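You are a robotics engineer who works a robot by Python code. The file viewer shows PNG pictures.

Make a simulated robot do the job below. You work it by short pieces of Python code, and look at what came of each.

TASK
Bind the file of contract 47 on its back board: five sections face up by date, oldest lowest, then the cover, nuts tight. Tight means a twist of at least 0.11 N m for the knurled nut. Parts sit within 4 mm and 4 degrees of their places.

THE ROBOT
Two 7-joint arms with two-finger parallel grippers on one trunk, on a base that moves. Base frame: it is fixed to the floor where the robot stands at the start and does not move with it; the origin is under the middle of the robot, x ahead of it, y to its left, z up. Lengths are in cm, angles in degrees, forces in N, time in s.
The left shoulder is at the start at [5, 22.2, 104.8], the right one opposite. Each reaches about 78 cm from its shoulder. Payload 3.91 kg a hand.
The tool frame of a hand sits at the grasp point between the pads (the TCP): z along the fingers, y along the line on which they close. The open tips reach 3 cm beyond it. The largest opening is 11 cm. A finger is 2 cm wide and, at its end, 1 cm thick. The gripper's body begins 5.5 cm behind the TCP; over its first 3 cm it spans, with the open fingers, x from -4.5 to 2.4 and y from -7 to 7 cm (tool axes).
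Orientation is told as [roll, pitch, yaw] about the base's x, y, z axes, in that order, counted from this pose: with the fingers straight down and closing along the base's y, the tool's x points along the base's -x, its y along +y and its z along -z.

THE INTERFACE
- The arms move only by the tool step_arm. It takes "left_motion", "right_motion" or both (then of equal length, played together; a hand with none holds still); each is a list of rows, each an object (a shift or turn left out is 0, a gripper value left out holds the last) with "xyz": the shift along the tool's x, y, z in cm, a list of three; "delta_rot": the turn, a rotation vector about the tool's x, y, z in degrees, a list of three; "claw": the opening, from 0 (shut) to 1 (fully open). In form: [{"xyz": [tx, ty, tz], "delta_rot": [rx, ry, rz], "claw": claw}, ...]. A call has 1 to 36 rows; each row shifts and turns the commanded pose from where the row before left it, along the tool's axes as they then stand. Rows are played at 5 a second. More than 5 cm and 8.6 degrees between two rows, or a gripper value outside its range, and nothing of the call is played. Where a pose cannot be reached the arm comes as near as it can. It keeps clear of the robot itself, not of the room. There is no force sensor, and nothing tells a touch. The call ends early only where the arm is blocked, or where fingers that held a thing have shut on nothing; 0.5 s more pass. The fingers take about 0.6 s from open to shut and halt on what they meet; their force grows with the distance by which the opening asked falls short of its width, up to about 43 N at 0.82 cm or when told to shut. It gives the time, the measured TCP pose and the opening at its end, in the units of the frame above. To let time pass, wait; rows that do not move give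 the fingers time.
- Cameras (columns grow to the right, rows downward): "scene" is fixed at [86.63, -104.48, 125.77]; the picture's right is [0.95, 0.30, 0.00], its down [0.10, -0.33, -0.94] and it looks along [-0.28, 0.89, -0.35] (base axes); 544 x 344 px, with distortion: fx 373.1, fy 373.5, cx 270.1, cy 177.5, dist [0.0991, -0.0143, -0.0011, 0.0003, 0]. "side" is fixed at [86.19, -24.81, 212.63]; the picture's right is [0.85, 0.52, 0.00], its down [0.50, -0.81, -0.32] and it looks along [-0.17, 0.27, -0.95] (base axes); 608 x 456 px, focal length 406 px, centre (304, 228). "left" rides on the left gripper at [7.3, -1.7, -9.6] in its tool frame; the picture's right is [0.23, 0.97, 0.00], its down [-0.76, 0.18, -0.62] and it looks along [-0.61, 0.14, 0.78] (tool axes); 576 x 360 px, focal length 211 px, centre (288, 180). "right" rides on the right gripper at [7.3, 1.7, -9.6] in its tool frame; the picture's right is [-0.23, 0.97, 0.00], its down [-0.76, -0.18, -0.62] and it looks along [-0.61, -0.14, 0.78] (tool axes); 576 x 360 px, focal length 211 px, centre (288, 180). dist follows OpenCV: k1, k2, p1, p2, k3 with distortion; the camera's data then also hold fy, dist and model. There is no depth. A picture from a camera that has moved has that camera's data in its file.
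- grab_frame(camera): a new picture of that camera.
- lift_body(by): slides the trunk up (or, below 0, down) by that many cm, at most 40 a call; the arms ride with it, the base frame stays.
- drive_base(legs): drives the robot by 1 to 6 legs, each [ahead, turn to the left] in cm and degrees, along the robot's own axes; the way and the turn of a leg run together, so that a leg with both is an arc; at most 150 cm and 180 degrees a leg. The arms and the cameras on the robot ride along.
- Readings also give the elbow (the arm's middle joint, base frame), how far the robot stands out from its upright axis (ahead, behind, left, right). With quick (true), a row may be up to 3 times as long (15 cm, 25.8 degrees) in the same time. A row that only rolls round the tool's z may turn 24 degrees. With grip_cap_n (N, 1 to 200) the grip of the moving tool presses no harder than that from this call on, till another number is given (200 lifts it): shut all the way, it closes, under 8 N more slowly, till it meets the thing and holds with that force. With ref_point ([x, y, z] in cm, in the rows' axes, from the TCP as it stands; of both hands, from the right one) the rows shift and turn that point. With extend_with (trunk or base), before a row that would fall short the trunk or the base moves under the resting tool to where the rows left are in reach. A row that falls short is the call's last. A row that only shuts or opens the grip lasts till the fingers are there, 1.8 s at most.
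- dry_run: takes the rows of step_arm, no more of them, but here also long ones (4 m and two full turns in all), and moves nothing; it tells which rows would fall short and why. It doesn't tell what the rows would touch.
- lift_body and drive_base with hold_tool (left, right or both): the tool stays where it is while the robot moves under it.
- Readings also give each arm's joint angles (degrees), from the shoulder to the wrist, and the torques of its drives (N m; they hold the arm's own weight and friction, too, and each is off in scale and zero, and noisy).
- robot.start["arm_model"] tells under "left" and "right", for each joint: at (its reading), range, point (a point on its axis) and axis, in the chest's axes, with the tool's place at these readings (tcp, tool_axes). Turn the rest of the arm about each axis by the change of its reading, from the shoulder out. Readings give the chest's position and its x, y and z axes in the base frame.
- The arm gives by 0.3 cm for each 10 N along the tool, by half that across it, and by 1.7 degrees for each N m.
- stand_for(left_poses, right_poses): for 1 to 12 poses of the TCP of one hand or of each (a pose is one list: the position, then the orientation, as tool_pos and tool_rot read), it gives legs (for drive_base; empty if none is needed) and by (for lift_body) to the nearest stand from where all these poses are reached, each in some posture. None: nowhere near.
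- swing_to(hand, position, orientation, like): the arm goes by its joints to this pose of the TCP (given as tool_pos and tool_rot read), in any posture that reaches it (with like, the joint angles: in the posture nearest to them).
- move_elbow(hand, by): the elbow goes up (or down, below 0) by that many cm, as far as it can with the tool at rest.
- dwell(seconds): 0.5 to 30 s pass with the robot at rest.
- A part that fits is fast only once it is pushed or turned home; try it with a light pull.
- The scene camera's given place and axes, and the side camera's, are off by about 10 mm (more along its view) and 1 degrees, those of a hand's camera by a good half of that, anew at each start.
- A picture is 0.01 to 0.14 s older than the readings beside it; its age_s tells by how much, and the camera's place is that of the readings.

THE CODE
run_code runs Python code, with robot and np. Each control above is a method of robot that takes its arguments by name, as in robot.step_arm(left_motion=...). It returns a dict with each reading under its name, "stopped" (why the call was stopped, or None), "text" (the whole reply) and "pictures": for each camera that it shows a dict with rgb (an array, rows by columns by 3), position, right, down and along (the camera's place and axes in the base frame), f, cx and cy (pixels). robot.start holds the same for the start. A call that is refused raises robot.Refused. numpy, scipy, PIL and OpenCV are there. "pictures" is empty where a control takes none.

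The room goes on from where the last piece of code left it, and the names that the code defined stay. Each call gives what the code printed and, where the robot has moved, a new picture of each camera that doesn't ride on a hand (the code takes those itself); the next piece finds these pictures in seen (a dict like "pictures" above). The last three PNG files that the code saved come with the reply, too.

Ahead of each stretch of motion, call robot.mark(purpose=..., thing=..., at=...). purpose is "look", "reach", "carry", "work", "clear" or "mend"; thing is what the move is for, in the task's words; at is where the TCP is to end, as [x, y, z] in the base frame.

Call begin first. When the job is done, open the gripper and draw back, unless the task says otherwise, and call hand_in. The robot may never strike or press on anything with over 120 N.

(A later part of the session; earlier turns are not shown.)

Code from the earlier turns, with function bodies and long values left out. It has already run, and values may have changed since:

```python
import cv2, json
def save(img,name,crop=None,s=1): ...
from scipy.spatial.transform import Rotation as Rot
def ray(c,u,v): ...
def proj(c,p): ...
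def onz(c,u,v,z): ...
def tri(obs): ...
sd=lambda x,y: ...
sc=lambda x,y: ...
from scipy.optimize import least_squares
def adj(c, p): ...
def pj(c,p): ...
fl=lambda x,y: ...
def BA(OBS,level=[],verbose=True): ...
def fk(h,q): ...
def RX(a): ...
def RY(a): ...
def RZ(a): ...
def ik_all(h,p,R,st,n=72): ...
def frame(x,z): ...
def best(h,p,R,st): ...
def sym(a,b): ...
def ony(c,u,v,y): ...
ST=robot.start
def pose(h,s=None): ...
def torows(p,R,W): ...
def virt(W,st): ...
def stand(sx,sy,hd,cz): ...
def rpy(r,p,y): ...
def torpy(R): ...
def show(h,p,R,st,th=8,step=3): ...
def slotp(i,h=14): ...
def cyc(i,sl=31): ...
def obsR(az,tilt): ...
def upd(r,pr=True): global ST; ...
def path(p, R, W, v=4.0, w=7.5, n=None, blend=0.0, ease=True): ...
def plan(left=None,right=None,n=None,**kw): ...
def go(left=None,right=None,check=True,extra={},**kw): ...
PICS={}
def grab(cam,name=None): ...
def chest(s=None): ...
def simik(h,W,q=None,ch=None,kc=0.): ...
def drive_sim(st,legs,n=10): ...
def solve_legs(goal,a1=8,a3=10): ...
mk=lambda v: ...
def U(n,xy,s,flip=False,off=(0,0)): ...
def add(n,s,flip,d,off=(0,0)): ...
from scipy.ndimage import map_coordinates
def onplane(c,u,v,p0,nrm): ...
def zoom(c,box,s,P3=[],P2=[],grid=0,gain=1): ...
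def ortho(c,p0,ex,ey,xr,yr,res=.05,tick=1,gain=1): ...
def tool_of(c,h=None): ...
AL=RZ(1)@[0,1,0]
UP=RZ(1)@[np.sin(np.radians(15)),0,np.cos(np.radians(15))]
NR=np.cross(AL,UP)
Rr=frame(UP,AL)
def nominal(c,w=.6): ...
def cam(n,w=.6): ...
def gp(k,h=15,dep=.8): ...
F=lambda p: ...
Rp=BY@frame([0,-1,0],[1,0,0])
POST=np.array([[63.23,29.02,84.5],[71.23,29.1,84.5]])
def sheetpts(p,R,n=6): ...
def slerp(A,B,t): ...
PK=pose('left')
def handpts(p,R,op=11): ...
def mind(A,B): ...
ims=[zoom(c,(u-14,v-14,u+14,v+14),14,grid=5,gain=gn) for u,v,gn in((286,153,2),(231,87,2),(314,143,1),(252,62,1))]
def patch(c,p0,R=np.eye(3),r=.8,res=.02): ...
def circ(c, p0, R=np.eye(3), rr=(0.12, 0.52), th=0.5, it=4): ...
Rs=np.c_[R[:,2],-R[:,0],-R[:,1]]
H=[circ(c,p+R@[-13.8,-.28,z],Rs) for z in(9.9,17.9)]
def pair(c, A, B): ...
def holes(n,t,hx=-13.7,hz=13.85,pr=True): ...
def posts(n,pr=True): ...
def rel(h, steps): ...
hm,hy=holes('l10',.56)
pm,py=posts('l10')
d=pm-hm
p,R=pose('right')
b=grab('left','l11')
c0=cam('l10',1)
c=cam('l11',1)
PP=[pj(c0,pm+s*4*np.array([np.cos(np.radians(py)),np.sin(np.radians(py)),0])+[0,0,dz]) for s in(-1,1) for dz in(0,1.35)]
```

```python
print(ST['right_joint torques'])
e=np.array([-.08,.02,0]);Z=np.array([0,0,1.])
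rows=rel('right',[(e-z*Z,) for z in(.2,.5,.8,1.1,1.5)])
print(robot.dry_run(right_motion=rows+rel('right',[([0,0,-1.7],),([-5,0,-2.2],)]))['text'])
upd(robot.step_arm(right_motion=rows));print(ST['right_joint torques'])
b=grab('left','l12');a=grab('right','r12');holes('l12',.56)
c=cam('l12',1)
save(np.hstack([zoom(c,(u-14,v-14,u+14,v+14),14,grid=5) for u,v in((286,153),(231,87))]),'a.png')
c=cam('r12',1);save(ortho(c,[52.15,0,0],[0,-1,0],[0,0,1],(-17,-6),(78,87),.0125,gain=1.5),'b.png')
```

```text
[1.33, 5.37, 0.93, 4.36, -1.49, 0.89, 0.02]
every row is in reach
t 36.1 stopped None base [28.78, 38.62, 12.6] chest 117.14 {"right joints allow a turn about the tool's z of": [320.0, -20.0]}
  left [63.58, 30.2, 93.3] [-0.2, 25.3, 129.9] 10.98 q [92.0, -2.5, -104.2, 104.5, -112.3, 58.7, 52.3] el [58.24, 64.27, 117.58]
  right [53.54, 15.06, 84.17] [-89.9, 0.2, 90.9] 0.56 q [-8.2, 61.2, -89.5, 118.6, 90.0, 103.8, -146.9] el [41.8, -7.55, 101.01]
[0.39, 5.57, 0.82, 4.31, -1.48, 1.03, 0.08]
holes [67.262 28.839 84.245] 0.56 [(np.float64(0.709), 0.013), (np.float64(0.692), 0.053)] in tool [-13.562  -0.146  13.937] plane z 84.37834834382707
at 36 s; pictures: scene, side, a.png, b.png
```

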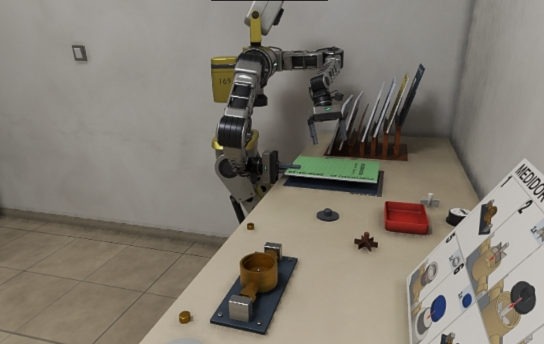

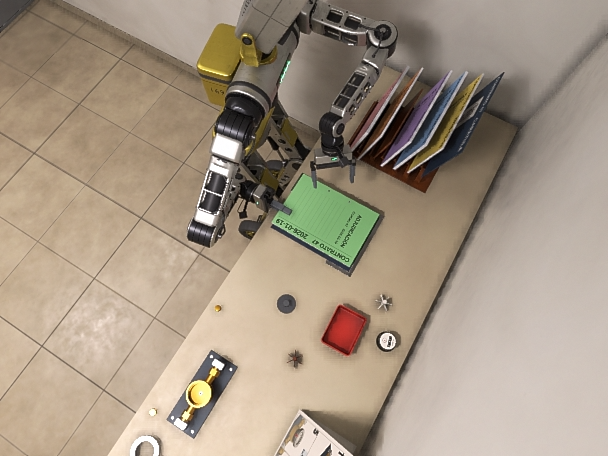

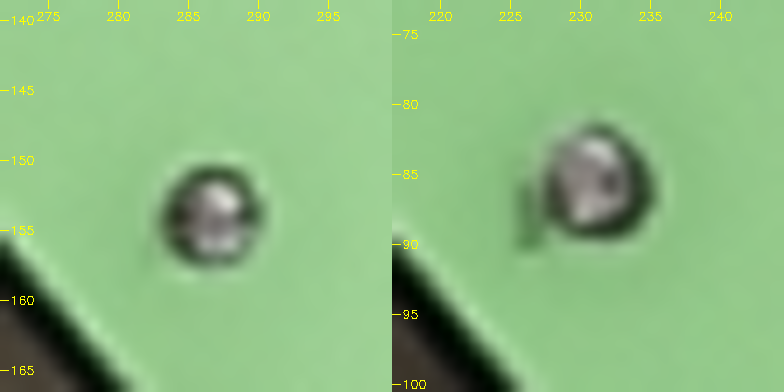

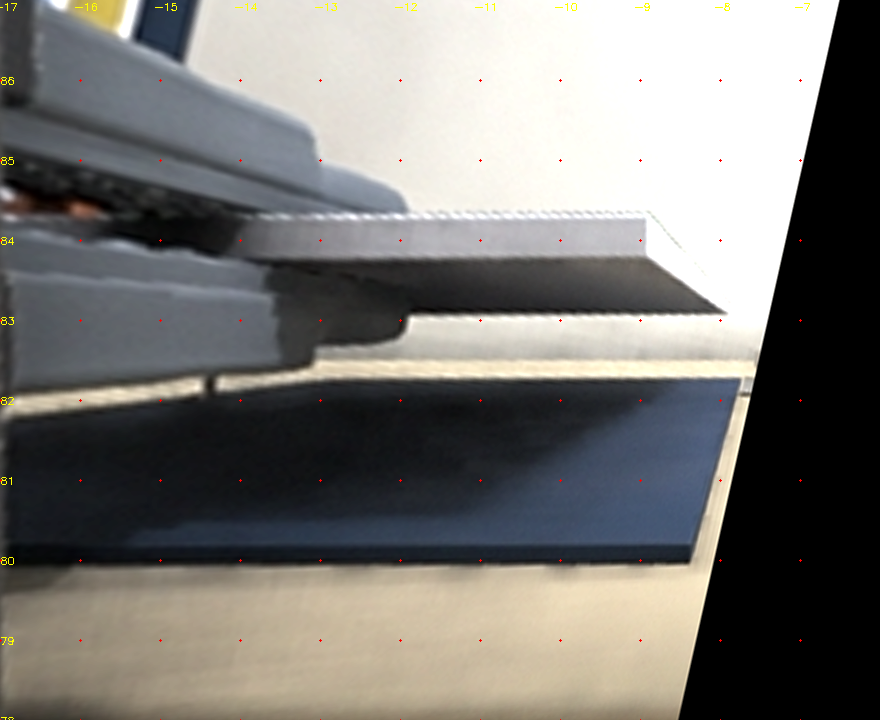

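```python
p,R=pose('right')
upd(robot.step_arm(right_motion=rel('right',[([0,.03,-z],) for z in(.5,1.0,1.4,1.6)])),False);print(ST['right_tool_pos'],ST['right_joint torques'])
robot.mark(purpose='clear',thing='section 2026-01-19',at=F(p+[-5,0,-1.8]))
upd(robot.step_arm(right_motion=rel('right',[([0,0,0],1.25),([-.6,0,0],),([-1.7,0,0],),([-3,0,-.2],),([-4.2,0,-.2],),([-5,0,-.1],)])));print(ST['right_joint torques'])
b=grab('left','l13');a=grab('right','r13')
save(b['rgb'],'a.png',None,2)
c=cam('r13',1);save(ortho(c,[52.5,0,0],[0,-1,0],[0,0,1],(-22,-6),(78,87),.015,gain=1.5),'b.png')
```

```text
[53.61, 15.11, 82.59] [0.15, 5.3, 0.7, 4.03, -1.53, 1.11, 0.1]
t 39.1 stopped None base [28.78, 38.62, 12.6] chest 117.05 {"right joints allow a turn about the tool's z of": [130.0, -20.0]}
  left [63.56, 30.2, 93.3] [-0.2, 25.3, 129.9] 10.98 q [92.0, -2.5, -104.1, 104.5, -112.2, 58.8, 52.2] el [58.43, 64.51, 117.69]
  right [48.61, 15.28, 82.56] [-89.8, 0.2, 90.9] 1.26 q [-23.0, 55.8, -80.4, 112.9, 81.3, 103.6, -145.7] el [37.0, -6.74, 99.86]
[-1.56, 4.16, -0.72, 3.39, -0.73, 0.54, -0.07]
at 39 s; pictures: scene, side, a.png, b.png
```

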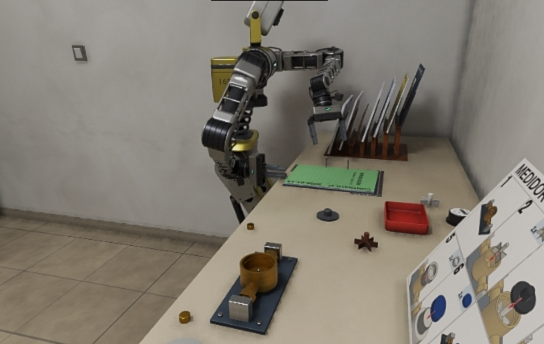

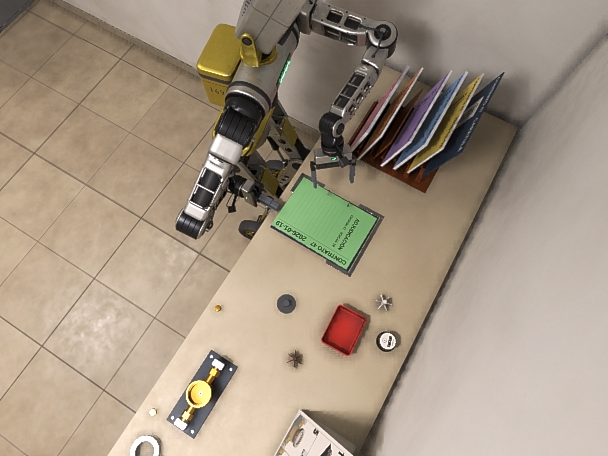

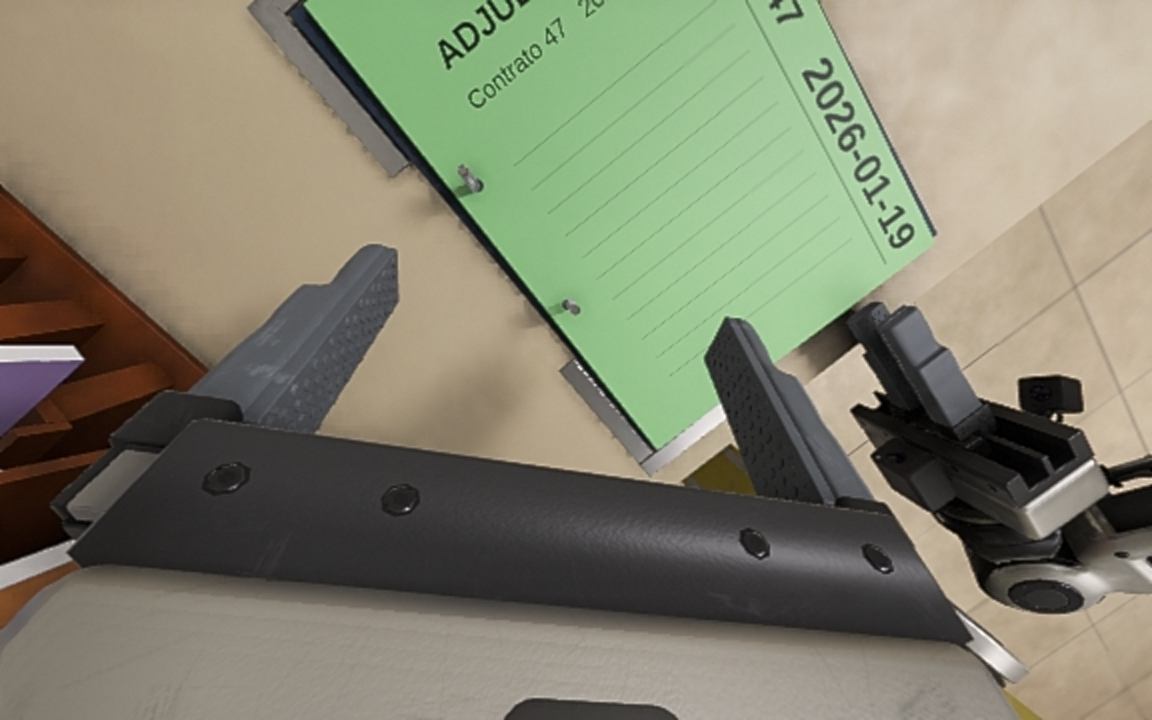

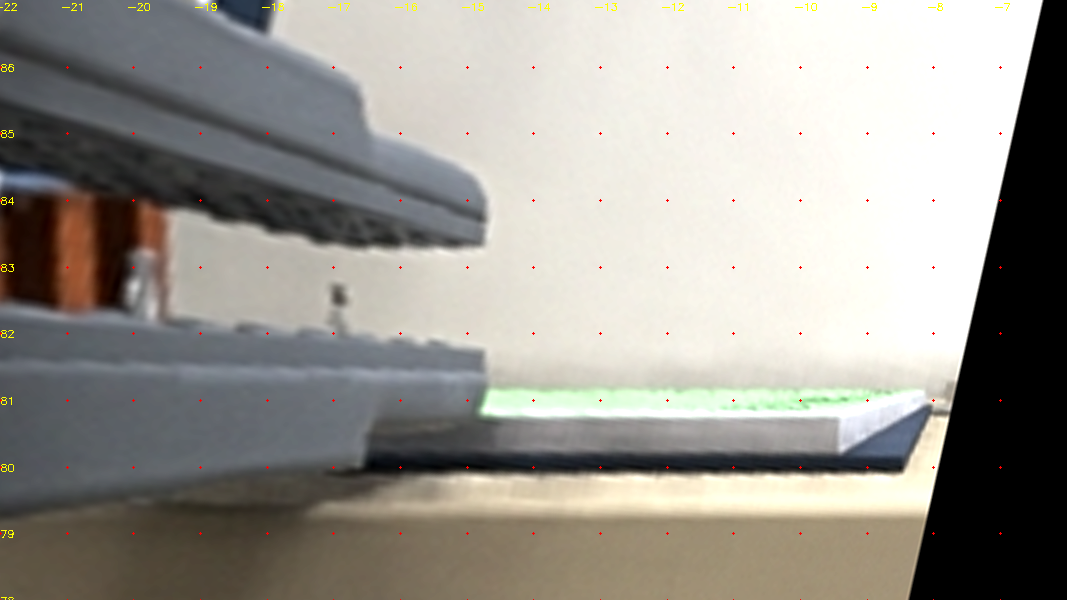

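```python
PO=pose('left')
def armpts(h,q=None):
    o,B=chest();p,R,Ps,_=fk(h,q if q is not None else ST[h+'_joint angles'])
    return np.array([B@(a+(b-a)*t)+o for a,b in((Ps[1],Ps[3]),(Ps[3],Ps[5]),(Ps[5],Ps[6])) for t in np.linspace(0,1,6)])
g=gp('yellow');print(g)
Wa=[(np.array([52,12,90.]),Rp,2.2),(np.array([70,14,100.]),slerp(Rp,Rr,.55),2.2),(g-14*AL,Rr,2.2),(g-7*AL,Rr,2.2)]
PA=path(*pose('right'),Wa,blend=1.3);LH=handpts(*PO)
print(len(PA),min(mind(LH,handpts(w[0],w[1],2.2)) for w in PA),np.round([handpts(w[0],w[1],2.2)[:16,2].min() for w in PA[:6]],1),[w[0].round(1) for w in PA[:5]])
hov=np.array([53.45,15.1,85.8])
W1=[(g+1.0*UP-.1*NR-.5*AL,Rr),(g+2*UP-.4*NR-31*AL,Rr)]
W2=[(np.array([81,9,104.]),slerp(Rr,Rp,.2)),(np.array([66,5,93.]),slerp(Rr,Rp,.8)),(np.array([57,8,87.3]),Rp),(hov+[.3,-1.5,.8],Rp),(hov,Rp)]
PB=path(*W1[-1],W2,blend=1.2);print(len(PB),np.round([mind(LH,sheetpts(*w[:2],20)) for w in PB],1),min(sheetpts(*w[:2])[:,2].min() for w in PB),np.max([sheetpts(*w[:2]).max(0) for w in PB],0))
print(robot.dry_run(right_motion=torows(*pose('right'),Wa+[(g,Rr)]+W1+W2+[(hov-[0,0,3],Rp),(hov-[5,0,3],Rp)]))['text'])
```

```text
[ 87.248  46.199 105.702]
21 7.468097015377698 [81.  83.  85.7 87.6 89.  90.1] [array([49.2, 14.8, 83.6]), array([50.2, 14. , 85.7]), array([51.9, 13. , 88.4]), array([53.9, 12.6, 90.5]), array([55.9, 12.5, 92.1])]
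19 [13.4 12.4 11.2 10.4  9.8  9.4  9.1  8.9  8.9  8.   7.   6.1  5.1  4.   3.3  3.   3.5  4.1  4.3] 85.8 [ 96.694  44.38  114.777]
every row is in reach
at 39 s; pictures: scene, side
```

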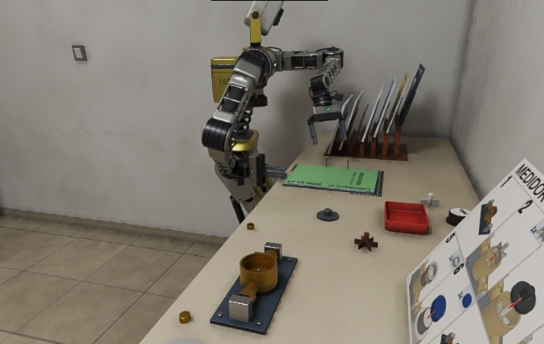

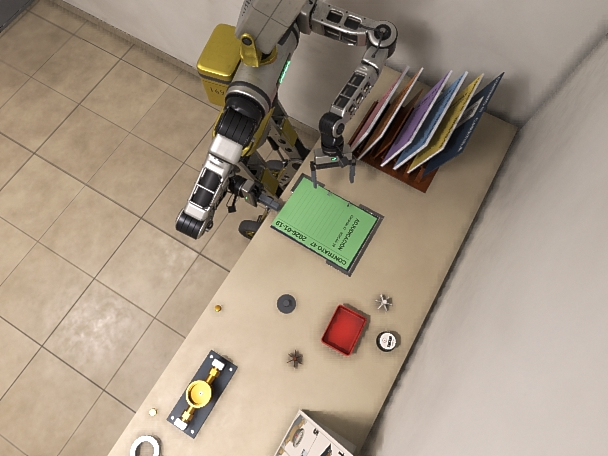

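```python
def tabclear(P):
    m=99
    for w in P:
        H=np.array([w[0]+w[1]@[x,y,z] for x in(-4.5,2.4) for y in np.linspace(-7,7,15) for z in(-5.5,-8,-11)])
        m=min(m,np.hypot(np.maximum(48.8-H[:,0],0),np.maximum(H[:,2]-80,0)).min())
    return round(m,2)
def play(P=None,PL=None,**kw):
    A={}
    if P: A['right_motion']=torows(*pose('right'),P)
    if PL: A['left_motion']=torows(*pose('left'),PL)
    t=robot.dry_run(**A)['text']
    assert 'every row' in t,t
    return upd(robot.step_arm(**A,**kw))
print(tabclear(PA))
robot.mark(purpose='reach',thing='section 2026-02-03',at=F(g))
play(PA)
def slotview(n,k):
    c=cam(n,1);p,R=tool_of(c);e=gp(k,dep=0);dz=(R.T@(e-p));print('edge expected in tool',dz,'rot err',Rot.from_matrix(R.T@Rr).as_rotvec(degrees=True))
    return ortho(c,e,NR,UP,(-6,6),(-8,8),.02)
a=grab('right','r14');save(a['rgb'],'a.png',None,2);save(slotview('r14','yellow'),'b.png')
```

```text
2.41
t 43.7 stopped None base [28.78, 38.62, 12.6] chest 116.98 {"right joints allow a turn about the tool's z of": [280.0, -110.0]}
  left [63.56, 30.21, 93.3] [-0.3, 25.3, 129.9] 10.98 q [92.1, -2.5, -104.1, 104.5, -112.1, 58.8, 52.2] el [58.43, 64.51, 117.69]
  right [87.4, 39.16, 105.8] [-90.7, 75.0, -179.9] 2.15 q [61.4, 40.7, -61.6, 69.2, -22.9, 55.0, -75.0] el [63.19, 4.69, 106.65]
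edge expected in tool [-0.127 -0.021  6.241] rot err [ 0.169 -0.233  0.001]
at 44 s; pictures: scene, side, a.png, b.png
```

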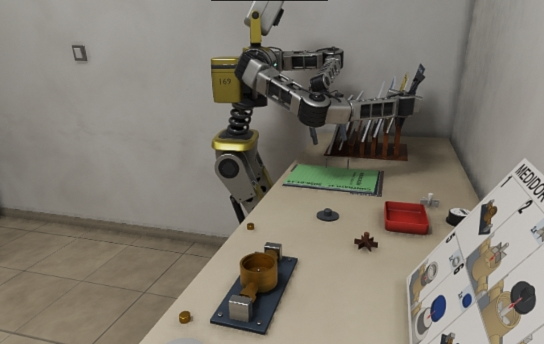

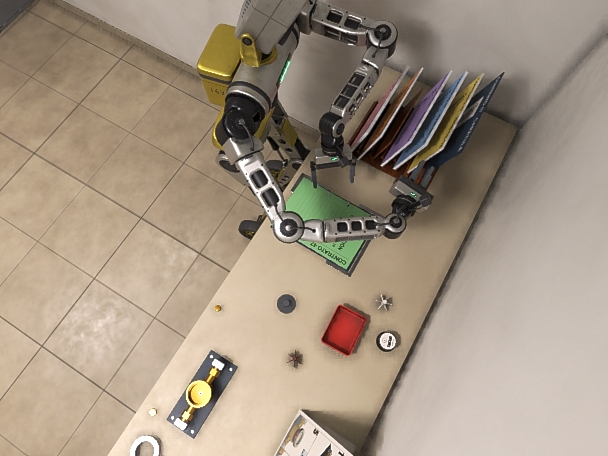

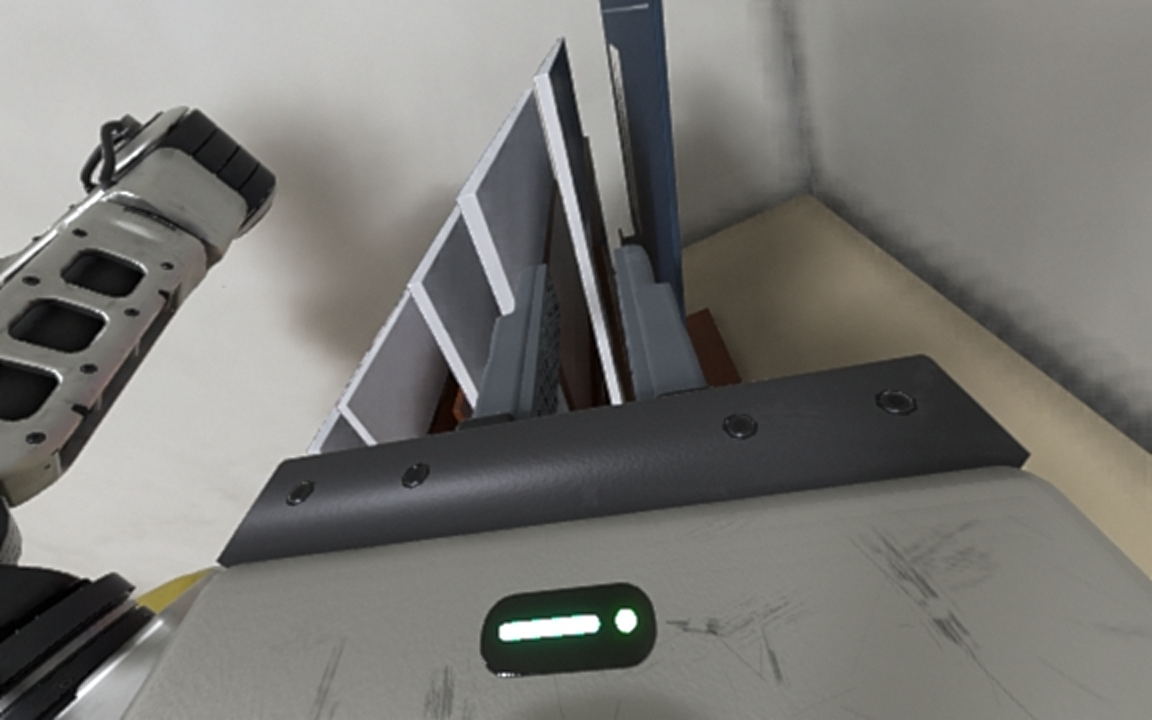

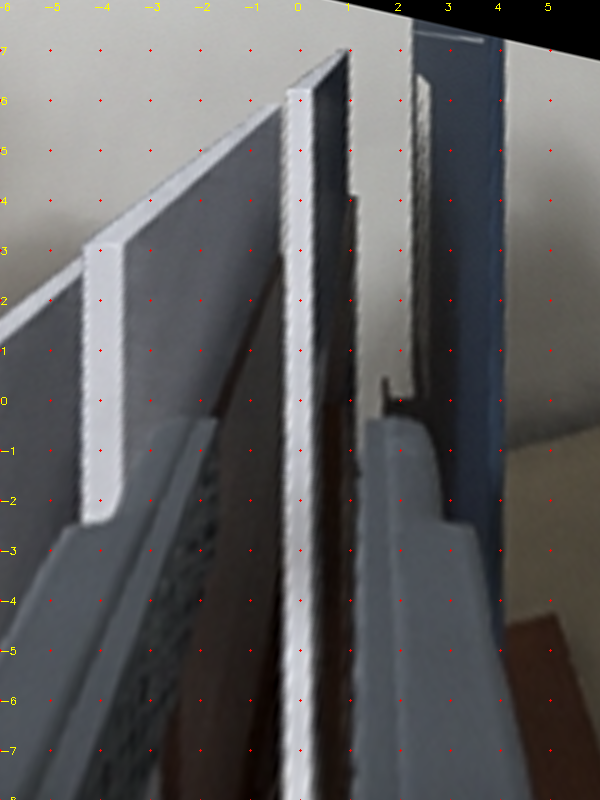

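```python
def pick(k,thing,g,lift=2,slide=31,zend=83):
    robot.mark(purpose='reach',thing=thing,at=F(g))
    P=path(*pose('right'),[(g,Rr)],v=2.5)+[(g,Rr,0)]
    play(P);a=grab('right',k+'_g')
    print('opening',ST['right_opening']);assert .15<ST['right_opening']<1.1
    robot.mark(purpose='carry',thing=thing,at=[53.5,15.1,zend])
    p,R=pose('right');q=p+1.0*UP-.1*NR-.5*AL
    P=[(p+.4*UP-.04*NR,R),(q,R)]+path(q,R,([(p+lift*UP-.2*NR-7*AL,Rr)] if lift>3 else [])+[(p+lift*UP-.4*NR-slide*AL,Rr)],v=3.5,blend=.5)
    play(P);a2=grab('right',k+'_o')
    save(np.hstack([a['rgb'][:230,200:380],a2['rgb'][:230,200:380]]),'a.png',None,3)
g=gp('yellow')+.15*UP-.03*NR
pick('yellow','section 2026-02-03',g,zend=83.1)
```

```text
t 45.6 stopped None base [28.78, 38.62, 12.6] chest 116.98 {"right joints allow a turn about the tool's z of": [280.0, -110.0]}
  left [63.55, 30.24, 93.31] [-0.2, 25.3, 129.9] 10.98 q [92.1, -2.5, -104.1, 104.5, -112.1, 58.8, 52.2] el [58.43, 64.51, 117.69]
  right [87.16, 46.07, 105.83] [-89.0, 75.1, -177.8] 0.46 q [63.6, 31.7, -63.7, 66.2, -26.2, 49.3, -73.4] el [64.89, 9.33, 106.06]
opening 0.46
t 48.8 stopped None base [28.78, 38.62, 12.6] chest 117.04 {"right joints allow a turn about the tool's z of": [260.0, -100.0]}
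  left [63.59, 30.23, 93.29] [-0.2, 25.3, 129.9] 10.98 q [92.0, -2.5, -104.2, 104.5, -112.2, 58.8, 52.2] el [58.43, 64.51, 117.69]
  right [87.9, 14.87, 107.78] [-89.0, 74.9, -178.4] 0.48 q [61.6, 57.4, -55.7, 49.3, -17.8, 90.2, -77.4] el [59.36, -2.53, 109.8]
at 49 s; pictures: scene, side, a.png
```

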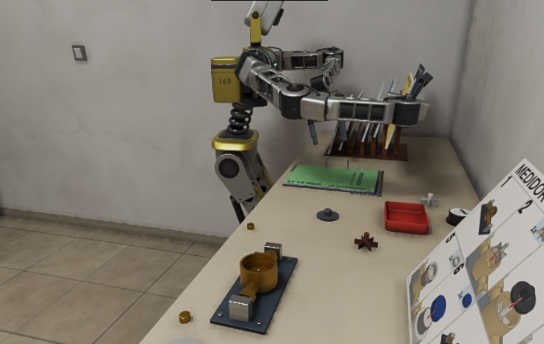

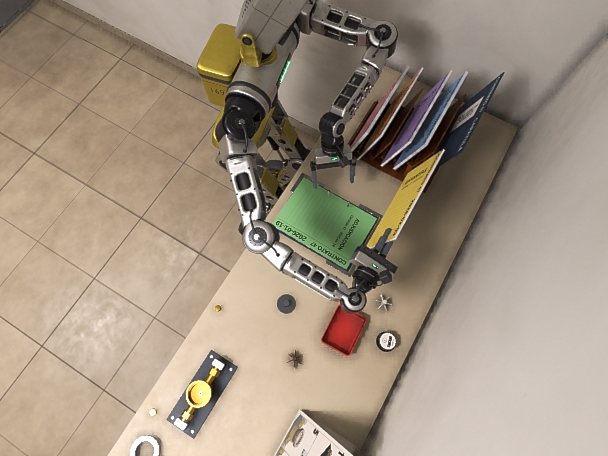

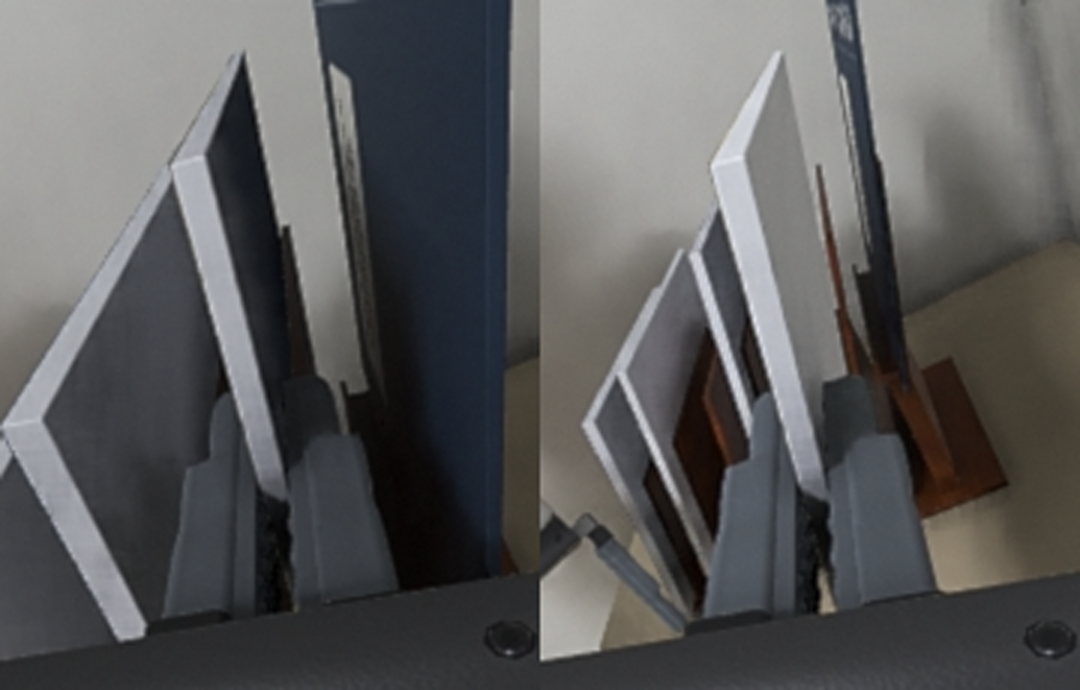

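```python
def reg(n,ref='l10'):
    out=[]
    for xr,yr in(((57.5,62),(30.9,33)),((72.5,77),(31.15,33.3))):
        A,B=[ortho(cam(m,1),[0,0,80.25],[1,0,0],[0,1,0],xr,yr,.02,0).astype(np.float32) for m in(ref,n)]
        f=lambda I:cv2.GaussianBlur(np.log(I[...,2]+10)-.7*np.log(I[...,0]+10),(0,0),4)
        cc,Wm=cv2.findTransformECC(f(A),f(B),np.eye(2,3,dtype=np.float32),cv2.MOTION_TRANSLATION,(3,100,1e-5))
        out.append([Wm[0,2]*.02,-Wm[1,2]*.02,cc])
    out=np.array(out);print('reg',out.tolist() and out.round(3).tolist());return np.r_[out[:,:2].mean(0),0]
reg('l11');reg('l12');reg('l13')
hov=np.array([53.5,15.15,85.8])
W2=[(np.array([81,9,104.]),slerp(Rr,Rp,.2)),(np.array([65,5,94.]),slerp(Rr,Rp,.8)),(np.array([53.5,8,88.0]),Rp),(hov+[-.1,-3,.8],Rp),(hov,Rp)]
PB=path(*pose('right'),W2,blend=1.0,w=7);print(len(PB),min(mind(LH,sheetpts(*w[:2],20)) for w in PB),tabclear(PB),np.max([sheetpts(*w[:2]).max(0) for w in PB],0))
assert tabclear(PB)>.7
play(PB)
def hovercheck(n,t,hx=-13.7,hz=13.85):
    b=grab('left',n);hm,hy=holes(n,t,hx,hz);tg=pm+reg(n);print('error (to move)',tg-hm,'yaw',py-hy,ST['right_joint torques'])
    c=cam(n,1);PP=[tg+s*4*np.array([np.cos(np.radians(py)),np.sin(np.radians(py)),0])+[0,0,hm[2]-tg[2]] for s in(-1,1)]
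    z=np.hstack([zoom(c,(u-14,v-14,u+14,v+14),10,P3=PP) for u,v in [pj(c,q).round() for q in PP]])
    im=cv2.resize(b['rgb'],None,fx=2,fy=2,interpolation=cv2.INTER_CUBIC);im[-280:,:560]=z;save(im,'a.png')
    return tg-hm,py-hy
e,ey=hovercheck('l15',.48)
```

```text
reg [[0.025, 0.019, 0.95], [-0.012, 0.016, 0.953]]
reg [[0.039, -0.042, 0.924], [-0.008, -0.054, 0.916]]
reg [[-0.506, -0.42, 0.424], [0.107, -0.148, 0.953]]
20 2.5967897318082485 0.36 [ 95.998  44.053 114.769]
Traceback (most recent call last):
  File "code33", line 14, in <module>
    assert tabclear(PB)>.7
           ^^^^^^^^^^^^^^^
AssertionError
at 49 s; pictures: none, as the robot has not moved
```

```python
def reg(n,ref='l10'):
    def meas(m):
        c=cam(m,1);o=[]
        for ax,rg,oth in((1,(31.4,32.4),(57.5,59.8)),(1,(31.6,32.6),(74.6,77.5)),(0,(59.7,60.7),(31.1,31.7)),(0,(73.7,74.7),(31.25,31.85))):
            I=ortho(c,[0,0,80.25],[1,0,0],[0,1,0],*((oth,rg) if ax else (rg,oth)),.01,0).astype(float)
            pr=I.mean(1)[::-1] if ax else I.mean(0);f=pr[:,2]/pr[:,0];a,b=f[:15].mean(),f[-15:].mean()
            o.append(rg[0]+np.clip((f-b)/(a-b),0,1).sum()*.01)
        return np.array(o)
    d=meas(n)-meas(ref);print('reg',d);return np.array([d[2:].mean(),d[:2].mean(),0])
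reg('l11');reg('l12');reg('l13')
def carry_wp(x1,z1,hov,Rh=None):
    Rh=Rp if Rh is None else Rh
    return [(np.array([x1,9,z1]),slerp(Rr,Rp,.2)),(np.array([62,5,94.5]),slerp(Rr,Rp,.8)),(np.array([52.8,6.5,89.3]),Rp),(hov+[-.3,-3,.8],Rh),(hov,Rh)]
PB=path(*pose('right'),carry_wp(81,104,hov),blend=1.0,w=7);md=min(mind(LH,sheetpts(*w[:2],20)) for w in PB);print(len(PB),md,tabclear(PB),np.max([sheetpts(*w[:2]).max(0) for w in PB],0))
assert tabclear(PB)>.7 and md>2
play(PB)
def hovercheck(n,t,hx=-13.7,hz=13.85):
    b=grab('left',n);hm,hy=holes(n,t,hx,hz);tg=pm+reg(n);print('error (to move)',tg-hm,'yaw',py-hy,ST['right_joint torques'])
    c=cam(n,1);PP=[tg+s*4*np.array([np.cos(np.radians(py)),np.sin(np.radians(py)),0])+[0,0,hm[2]-tg[2]] for s in(-1,1)]
    z=np.hstack([zoom(c,(u-14,v-14,u+14,v+14),10,P3=PP) for u,v in [pj(c,q).round() for q in PP]])
    im=cv2.resize(b['rgb'],None,fx=2,fy=2,interpolation=cv2.INTER_CUBIC);im[-280:,:560]=z;save(im,'a.png')
    return tg-hm,py-hy
e,ey=hovercheck('l15',.48)
```

```text
reg [ 0.008  0.007 -0.039 -0.015]
reg [-0.046 -0.061 -0.003 -0.022]
reg [-0.142 -0.112 -0.079  0.039]
21 2.5006009582480866 0.77 [ 94.199  44.06  114.79 ]
t 53.5 stopped None base [28.78, 38.62, 12.6] chest 117.0 {"right joints allow a turn about the tool's z of": [150.0, -20.0]}
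  left [63.58, 30.22, 93.3] [-0.2, 25.3, 129.9] 10.98 q [92.1, -2.5, -104.1, 104.5, -112.2, 58.8, 52.2] el [58.43, 64.51, 117.69]
  right [53.34, 15.27, 85.57] [-89.9, -0.5, 91.4] 0.48 q [-9.3, 63.0, -88.9, 122.5, 88.6, 103.6, -148.3] el [41.86, -8.06, 102.12]
holes [67.164 28.896 85.794] 0.81 [(np.float64(0.585), 0.009), (np.float64(0.581), 0.008)] in tool [-13.285  -0.132  14.152] plane z 85.90123848670983
reg [-0.04  -0.054 -0.018 -0.042]
error (to move) [ 0.094 -0.003 -1.502] yaw -0.2150348231674778 [0.01, 5.72, 0.76, 4.08, -1.5, 1.01, 0.03]
at 53 s; pictures: scene, side, a.png
```

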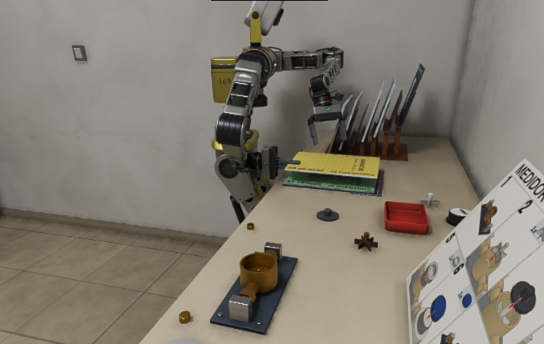

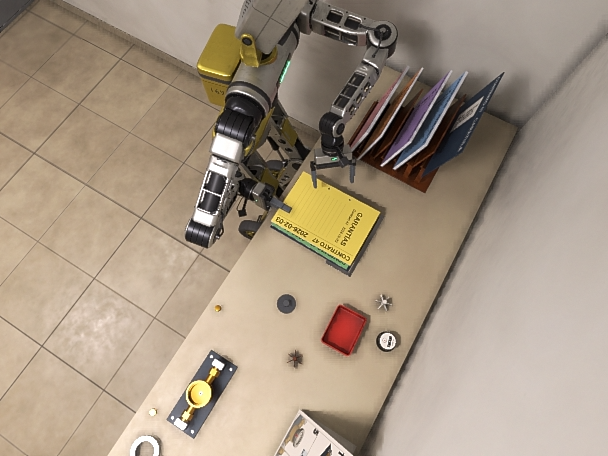

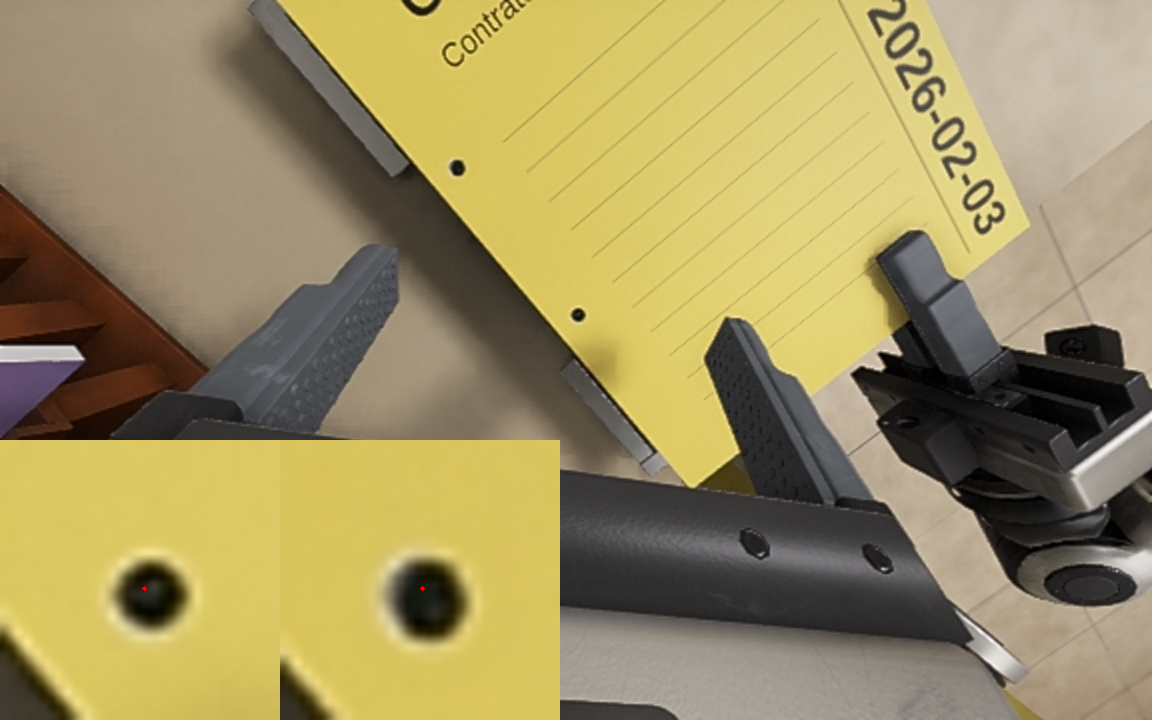

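```python
def stackview(n,x=52.5,yr=(-19,-6)):
    return ortho(cam(n,1),[x,0,0],[0,-1,0],[0,0,1],yr,(79,88),.0125,gain=1.3)
def postview(n):
    c=cam(n,1);return np.hstack([zoom(c,(u-18,v-18,u+18,v+18),12) for u,v in [pj(c,[q[0],q[1],83.8]).round() for q in POST]])
e[2]=0
upd(robot.step_arm(right_motion=rel('right',[(e-z*Z,) for z in(.2,.55,.9,1.25,1.6)])));print(ST['right_joint torques'])
grab('left','l16');grab('right','r16');save(postview('l16'),'a.png');save(stackview('r16'),'b.png')
```

```text
t 54.9 stopped None base [28.78, 38.62, 12.6] chest 117.0 {"right joints allow a turn about the tool's z of": [150.0, -20.0]}
  left [63.57, 30.22, 93.29] [-0.2, 25.3, 129.9] 10.98 q [92.0, -2.5, -104.1, 104.5, -112.2, 58.8, 52.2] el [58.43, 64.51, 117.69]
  right [53.51, 15.36, 84.16] [-90.0, -0.4, 91.0] 0.48 q [-9.2, 60.9, -88.4, 118.9, 89.3, 103.4, -146.8] el [41.74, -7.34, 101.04]
[-0.08, 5.29, 0.68, 4.27, -1.41, 0.81, -0.01]
at 55 s; pictures: scene, side, a.png, b.png
```

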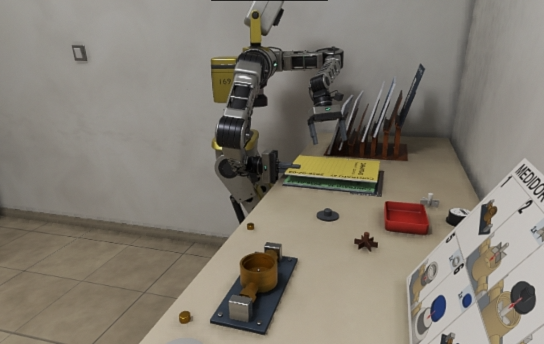

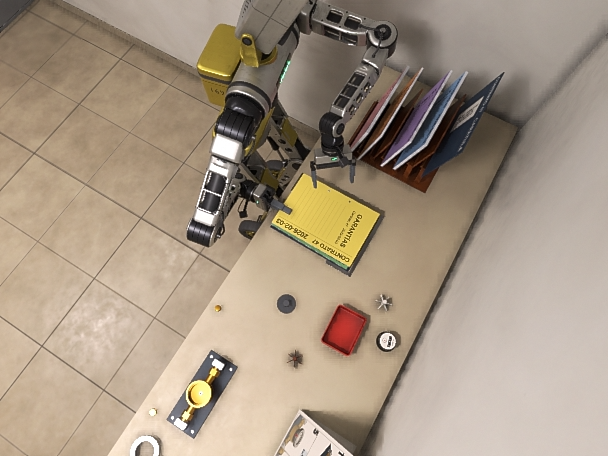

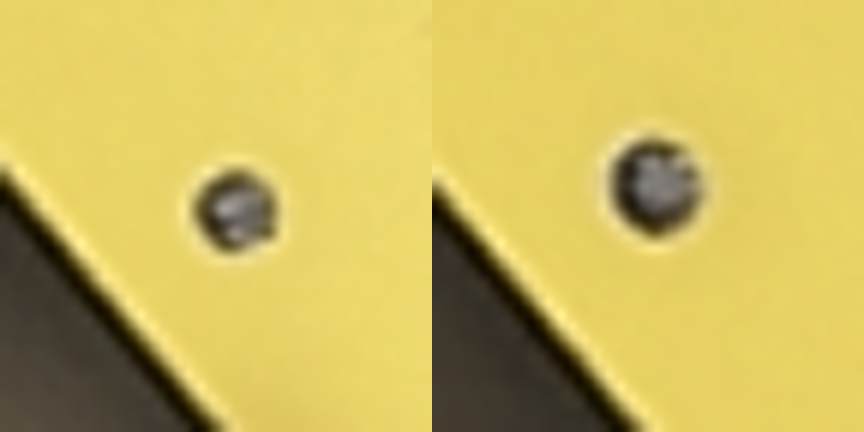

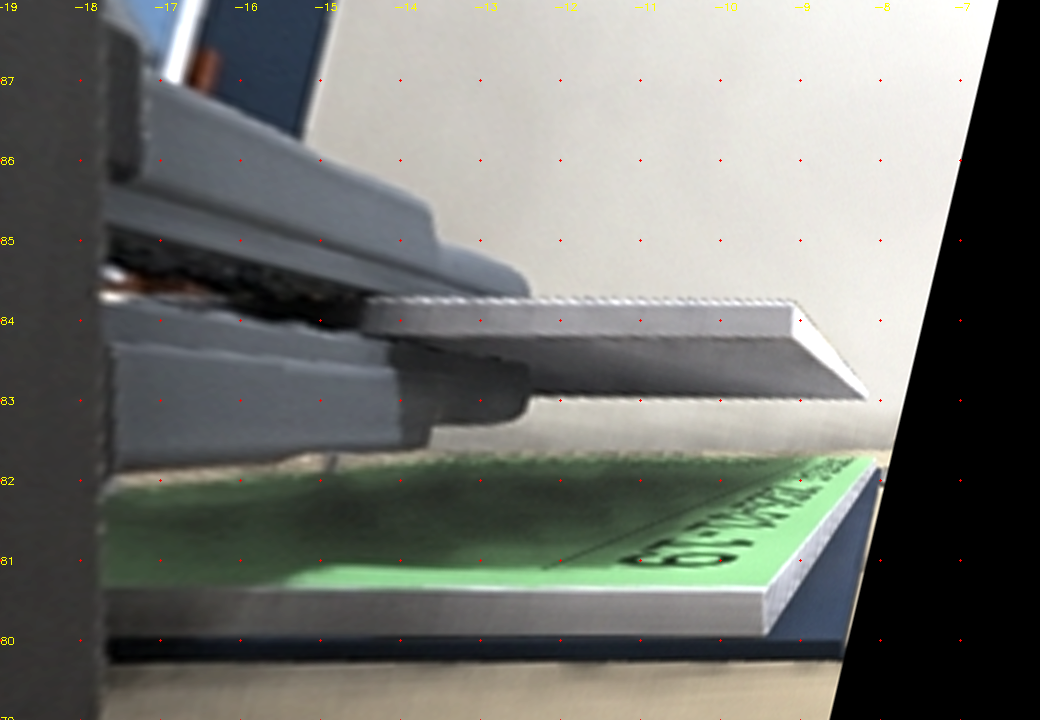

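```python
def release(thing,down,tag,op=1.25):
    p,R=pose('right')
    if down>0:
        n=int(np.ceil(down/.4));upd(robot.step_arm(right_motion=rel('right',[([0,0,-down*(i+1)/n],) for i in range(n)])),False);print(ST['right_tool_pos'],ST['right_joint torques'])
    robot.mark(purpose='clear',thing=thing,at=F(p+[-5,0,-down-.3]))
    upd(robot.step_arm(right_motion=rel('right',[([0,0,0],op),([-.6,0,0],),([-1.6,0,0],),([-2.8,0,-.4],),([-4.1,0,-.4],),([-5,0,-.3],)])));print(ST['right_joint torques'])
    b=grab('left','l'+tag);a=grab('right','r'+tag)
    save(b['rgb'],'a.png',None,2);save(stackview('r'+tag),'b.png')
release('section 2026-02-03',1.15,'17')
```

```text
[53.43, 15.31, 83.24] [-0.1, 5.39, -0.23, 2.28, 0.08, -0.47, -0.8]
t 57.6 stopped None base [28.78, 38.62, 12.6] chest 117.13 {"right joints allow a turn about the tool's z of": [120.0, -30.0]}
  left [63.56, 30.24, 93.32] [-0.2, 25.3, 129.9] 10.98 q [92.0, -2.5, -104.2, 104.5, -112.3, 58.7, 52.3] el [58.16, 64.49, 117.56]
  right [48.43, 15.44, 82.73] [-90.3, -0.5, 91.0] 1.3 q [-25.6, 55.5, -77.3, 113.1, 79.9, 102.2, -145.2] el [36.42, -6.76, 100.06]
[-2.51, 4.46, -0.75, 3.66, -0.87, 0.63, -0.07]
at 58 s; pictures: scene, side, a.png, b.png
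```

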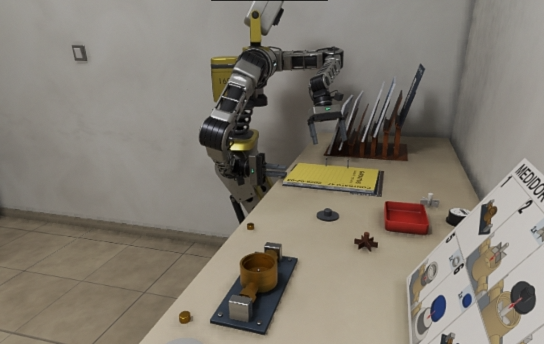

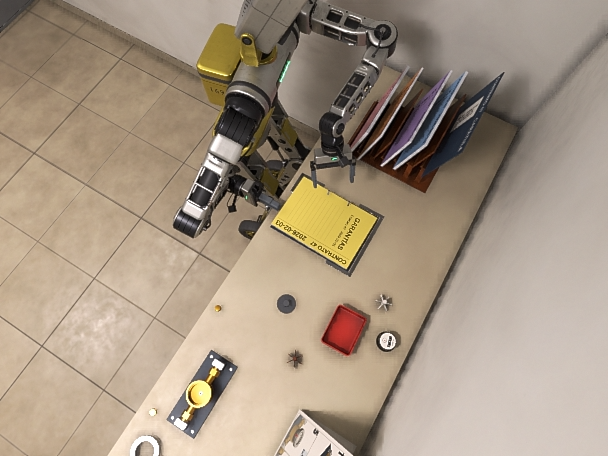

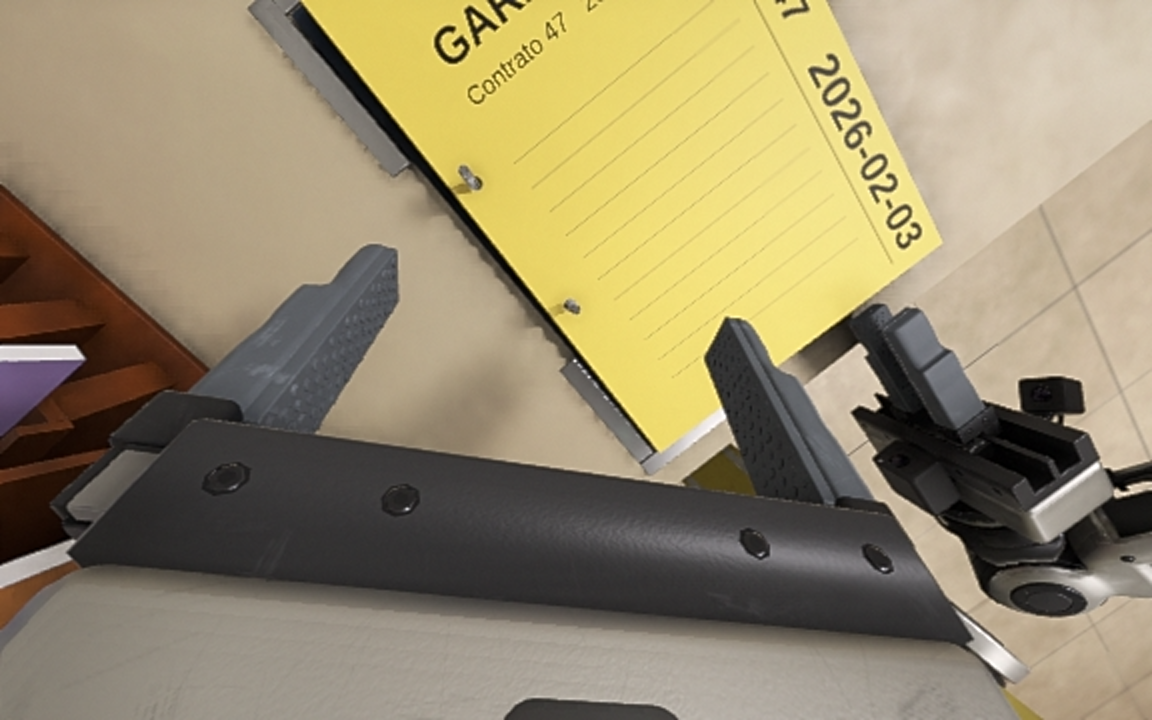

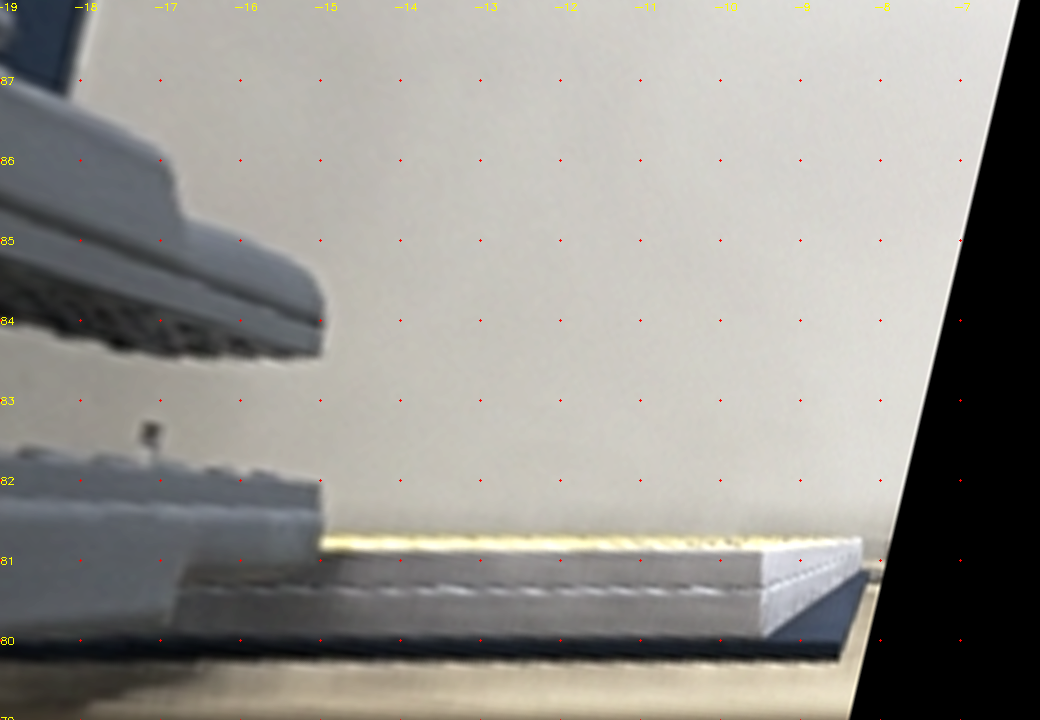

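```python
def edgeyaw(n,z,y0=30.15,R=None):
    c=cam(n,1);xs=np.arange(56,76,1.);ys=[]
    for x in xs:
        yc=y0+(x-67.3)*.011
        I=ortho(c,[0,0,z],[1,0,0],[0,1,0],(x-.5,x+.5),(yc-.6,yc+.6),.01,0).astype(float).mean(1)[::-1]
        D=np.linalg.norm(I-I[:15].mean(0),axis=1);ys.append(yc-.6+.01*np.argmax(D>.5*D.max()))
    s=least_squares(lambda v:v[0]+v[1]*(xs-67.3)-ys,[y0,0],loss='soft_l1',f_scale=.02)
    print(n,'edge y %.3f yaw %.2f sd %.3f'%(s.x[0],np.degrees(s.x[1]),s.fun.std()));return s.x[0],np.degrees(s.x[1])
for n,z in(('l11',85.6),('l12',84.2),('l13',80.7),('l15',85.8),('l16',84.2),('l17',81.2)): edgeyaw(n,z)
edgeyaw('l10',80.2,30.7)
PO=pose('left');PK2=(np.array([54,33,109.5]),PK[1])
g=gp('pink');print(g)
Wa=[(np.array([50.5,12,91.]),Rp,2.4),(np.array([60,17,96.5]),slerp(Rp,Rr,.6),2.4),(g-15*AL,Rr,2.4),(g-7*AL,Rr,2.4)]
PA=path(*pose('right'),Wa,blend=1.3);n=len(PA)
PL=path(*PO,[PK2],n=10);PL+=[PL[-1]]*(n-10)
print(n,tabclear(PA),np.round([mind(handpts(*l_[:2]),handpts(w[0],w[1],2.4)) for l_,w in zip(PL,PA)],1),[mind(handpts(*PK2),handpts(g+6*UP-s*AL,Rr,1)).round(1) for s in(0,5,10,15,20)])
robot.mark(purpose='reach',thing='section 2026-05-28',at=F(g))
play(PA,PL)
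a=grab('right','r18');save(a['rgb'],'a.png',None,2);save(slotview('r18','pink'),'b.png')
```

```text
l11 edge y 30.186 yaw 0.48 sd 0.003
l12 edge y 30.089 yaw 0.48 sd 0.003
l13 edge y 30.083 yaw -0.83 sd 0.004
l15 edge y 30.164 yaw 0.77 sd 0.004
l16 edge y 30.176 yaw 0.47 sd 0.003
l17 edge y 30.102 yaw -0.87 sd 0.004
l10 edge y 30.751 yaw 0.40 sd 0.031
[65.026 45.812 95.973]
22 3.55 [12.9 12.5 12.3 12.2 12.3 12.6 12.6 13.2 14.  14.5 14.6 14.7 14.4 13.8 12.7 11.5 10.6  9.9  9.4  8.7  7.3  6.7] [np.float64(1.5), np.float64(1.5), np.float64(4.4), np.float64(6.6), np.float64(8.9)]
t 62.5 stopped None base [28.78, 38.62, 12.6] chest 117.09 {"left joints allow a turn about the tool's z of": [230.0, -110.0], "right joints allow a turn about the tool's z of": [330.0, -110.0]}
  left [54.07, 32.92, 109.61] [0.2, 29.7, 126.0] 10.98 q [108.5, 6.5, -81.6, 126.7, -94.3, 70.4, 59.3] el [55.79, 68.64, 126.76]
  right [65.26, 38.93, 95.93] [-89.4, 74.7, -178.7] 2.37 q [27.2, 59.9, -60.3, 116.2, -15.4, 28.1, -99.4] el [52.07, -4.71, 103.04]
edge expected in tool [ 0.02  -0.154  6.084] rot err [ 0.31  0.08 -0.3 ]
at 62 s; pictures: scene, side, a.png, b.png
```

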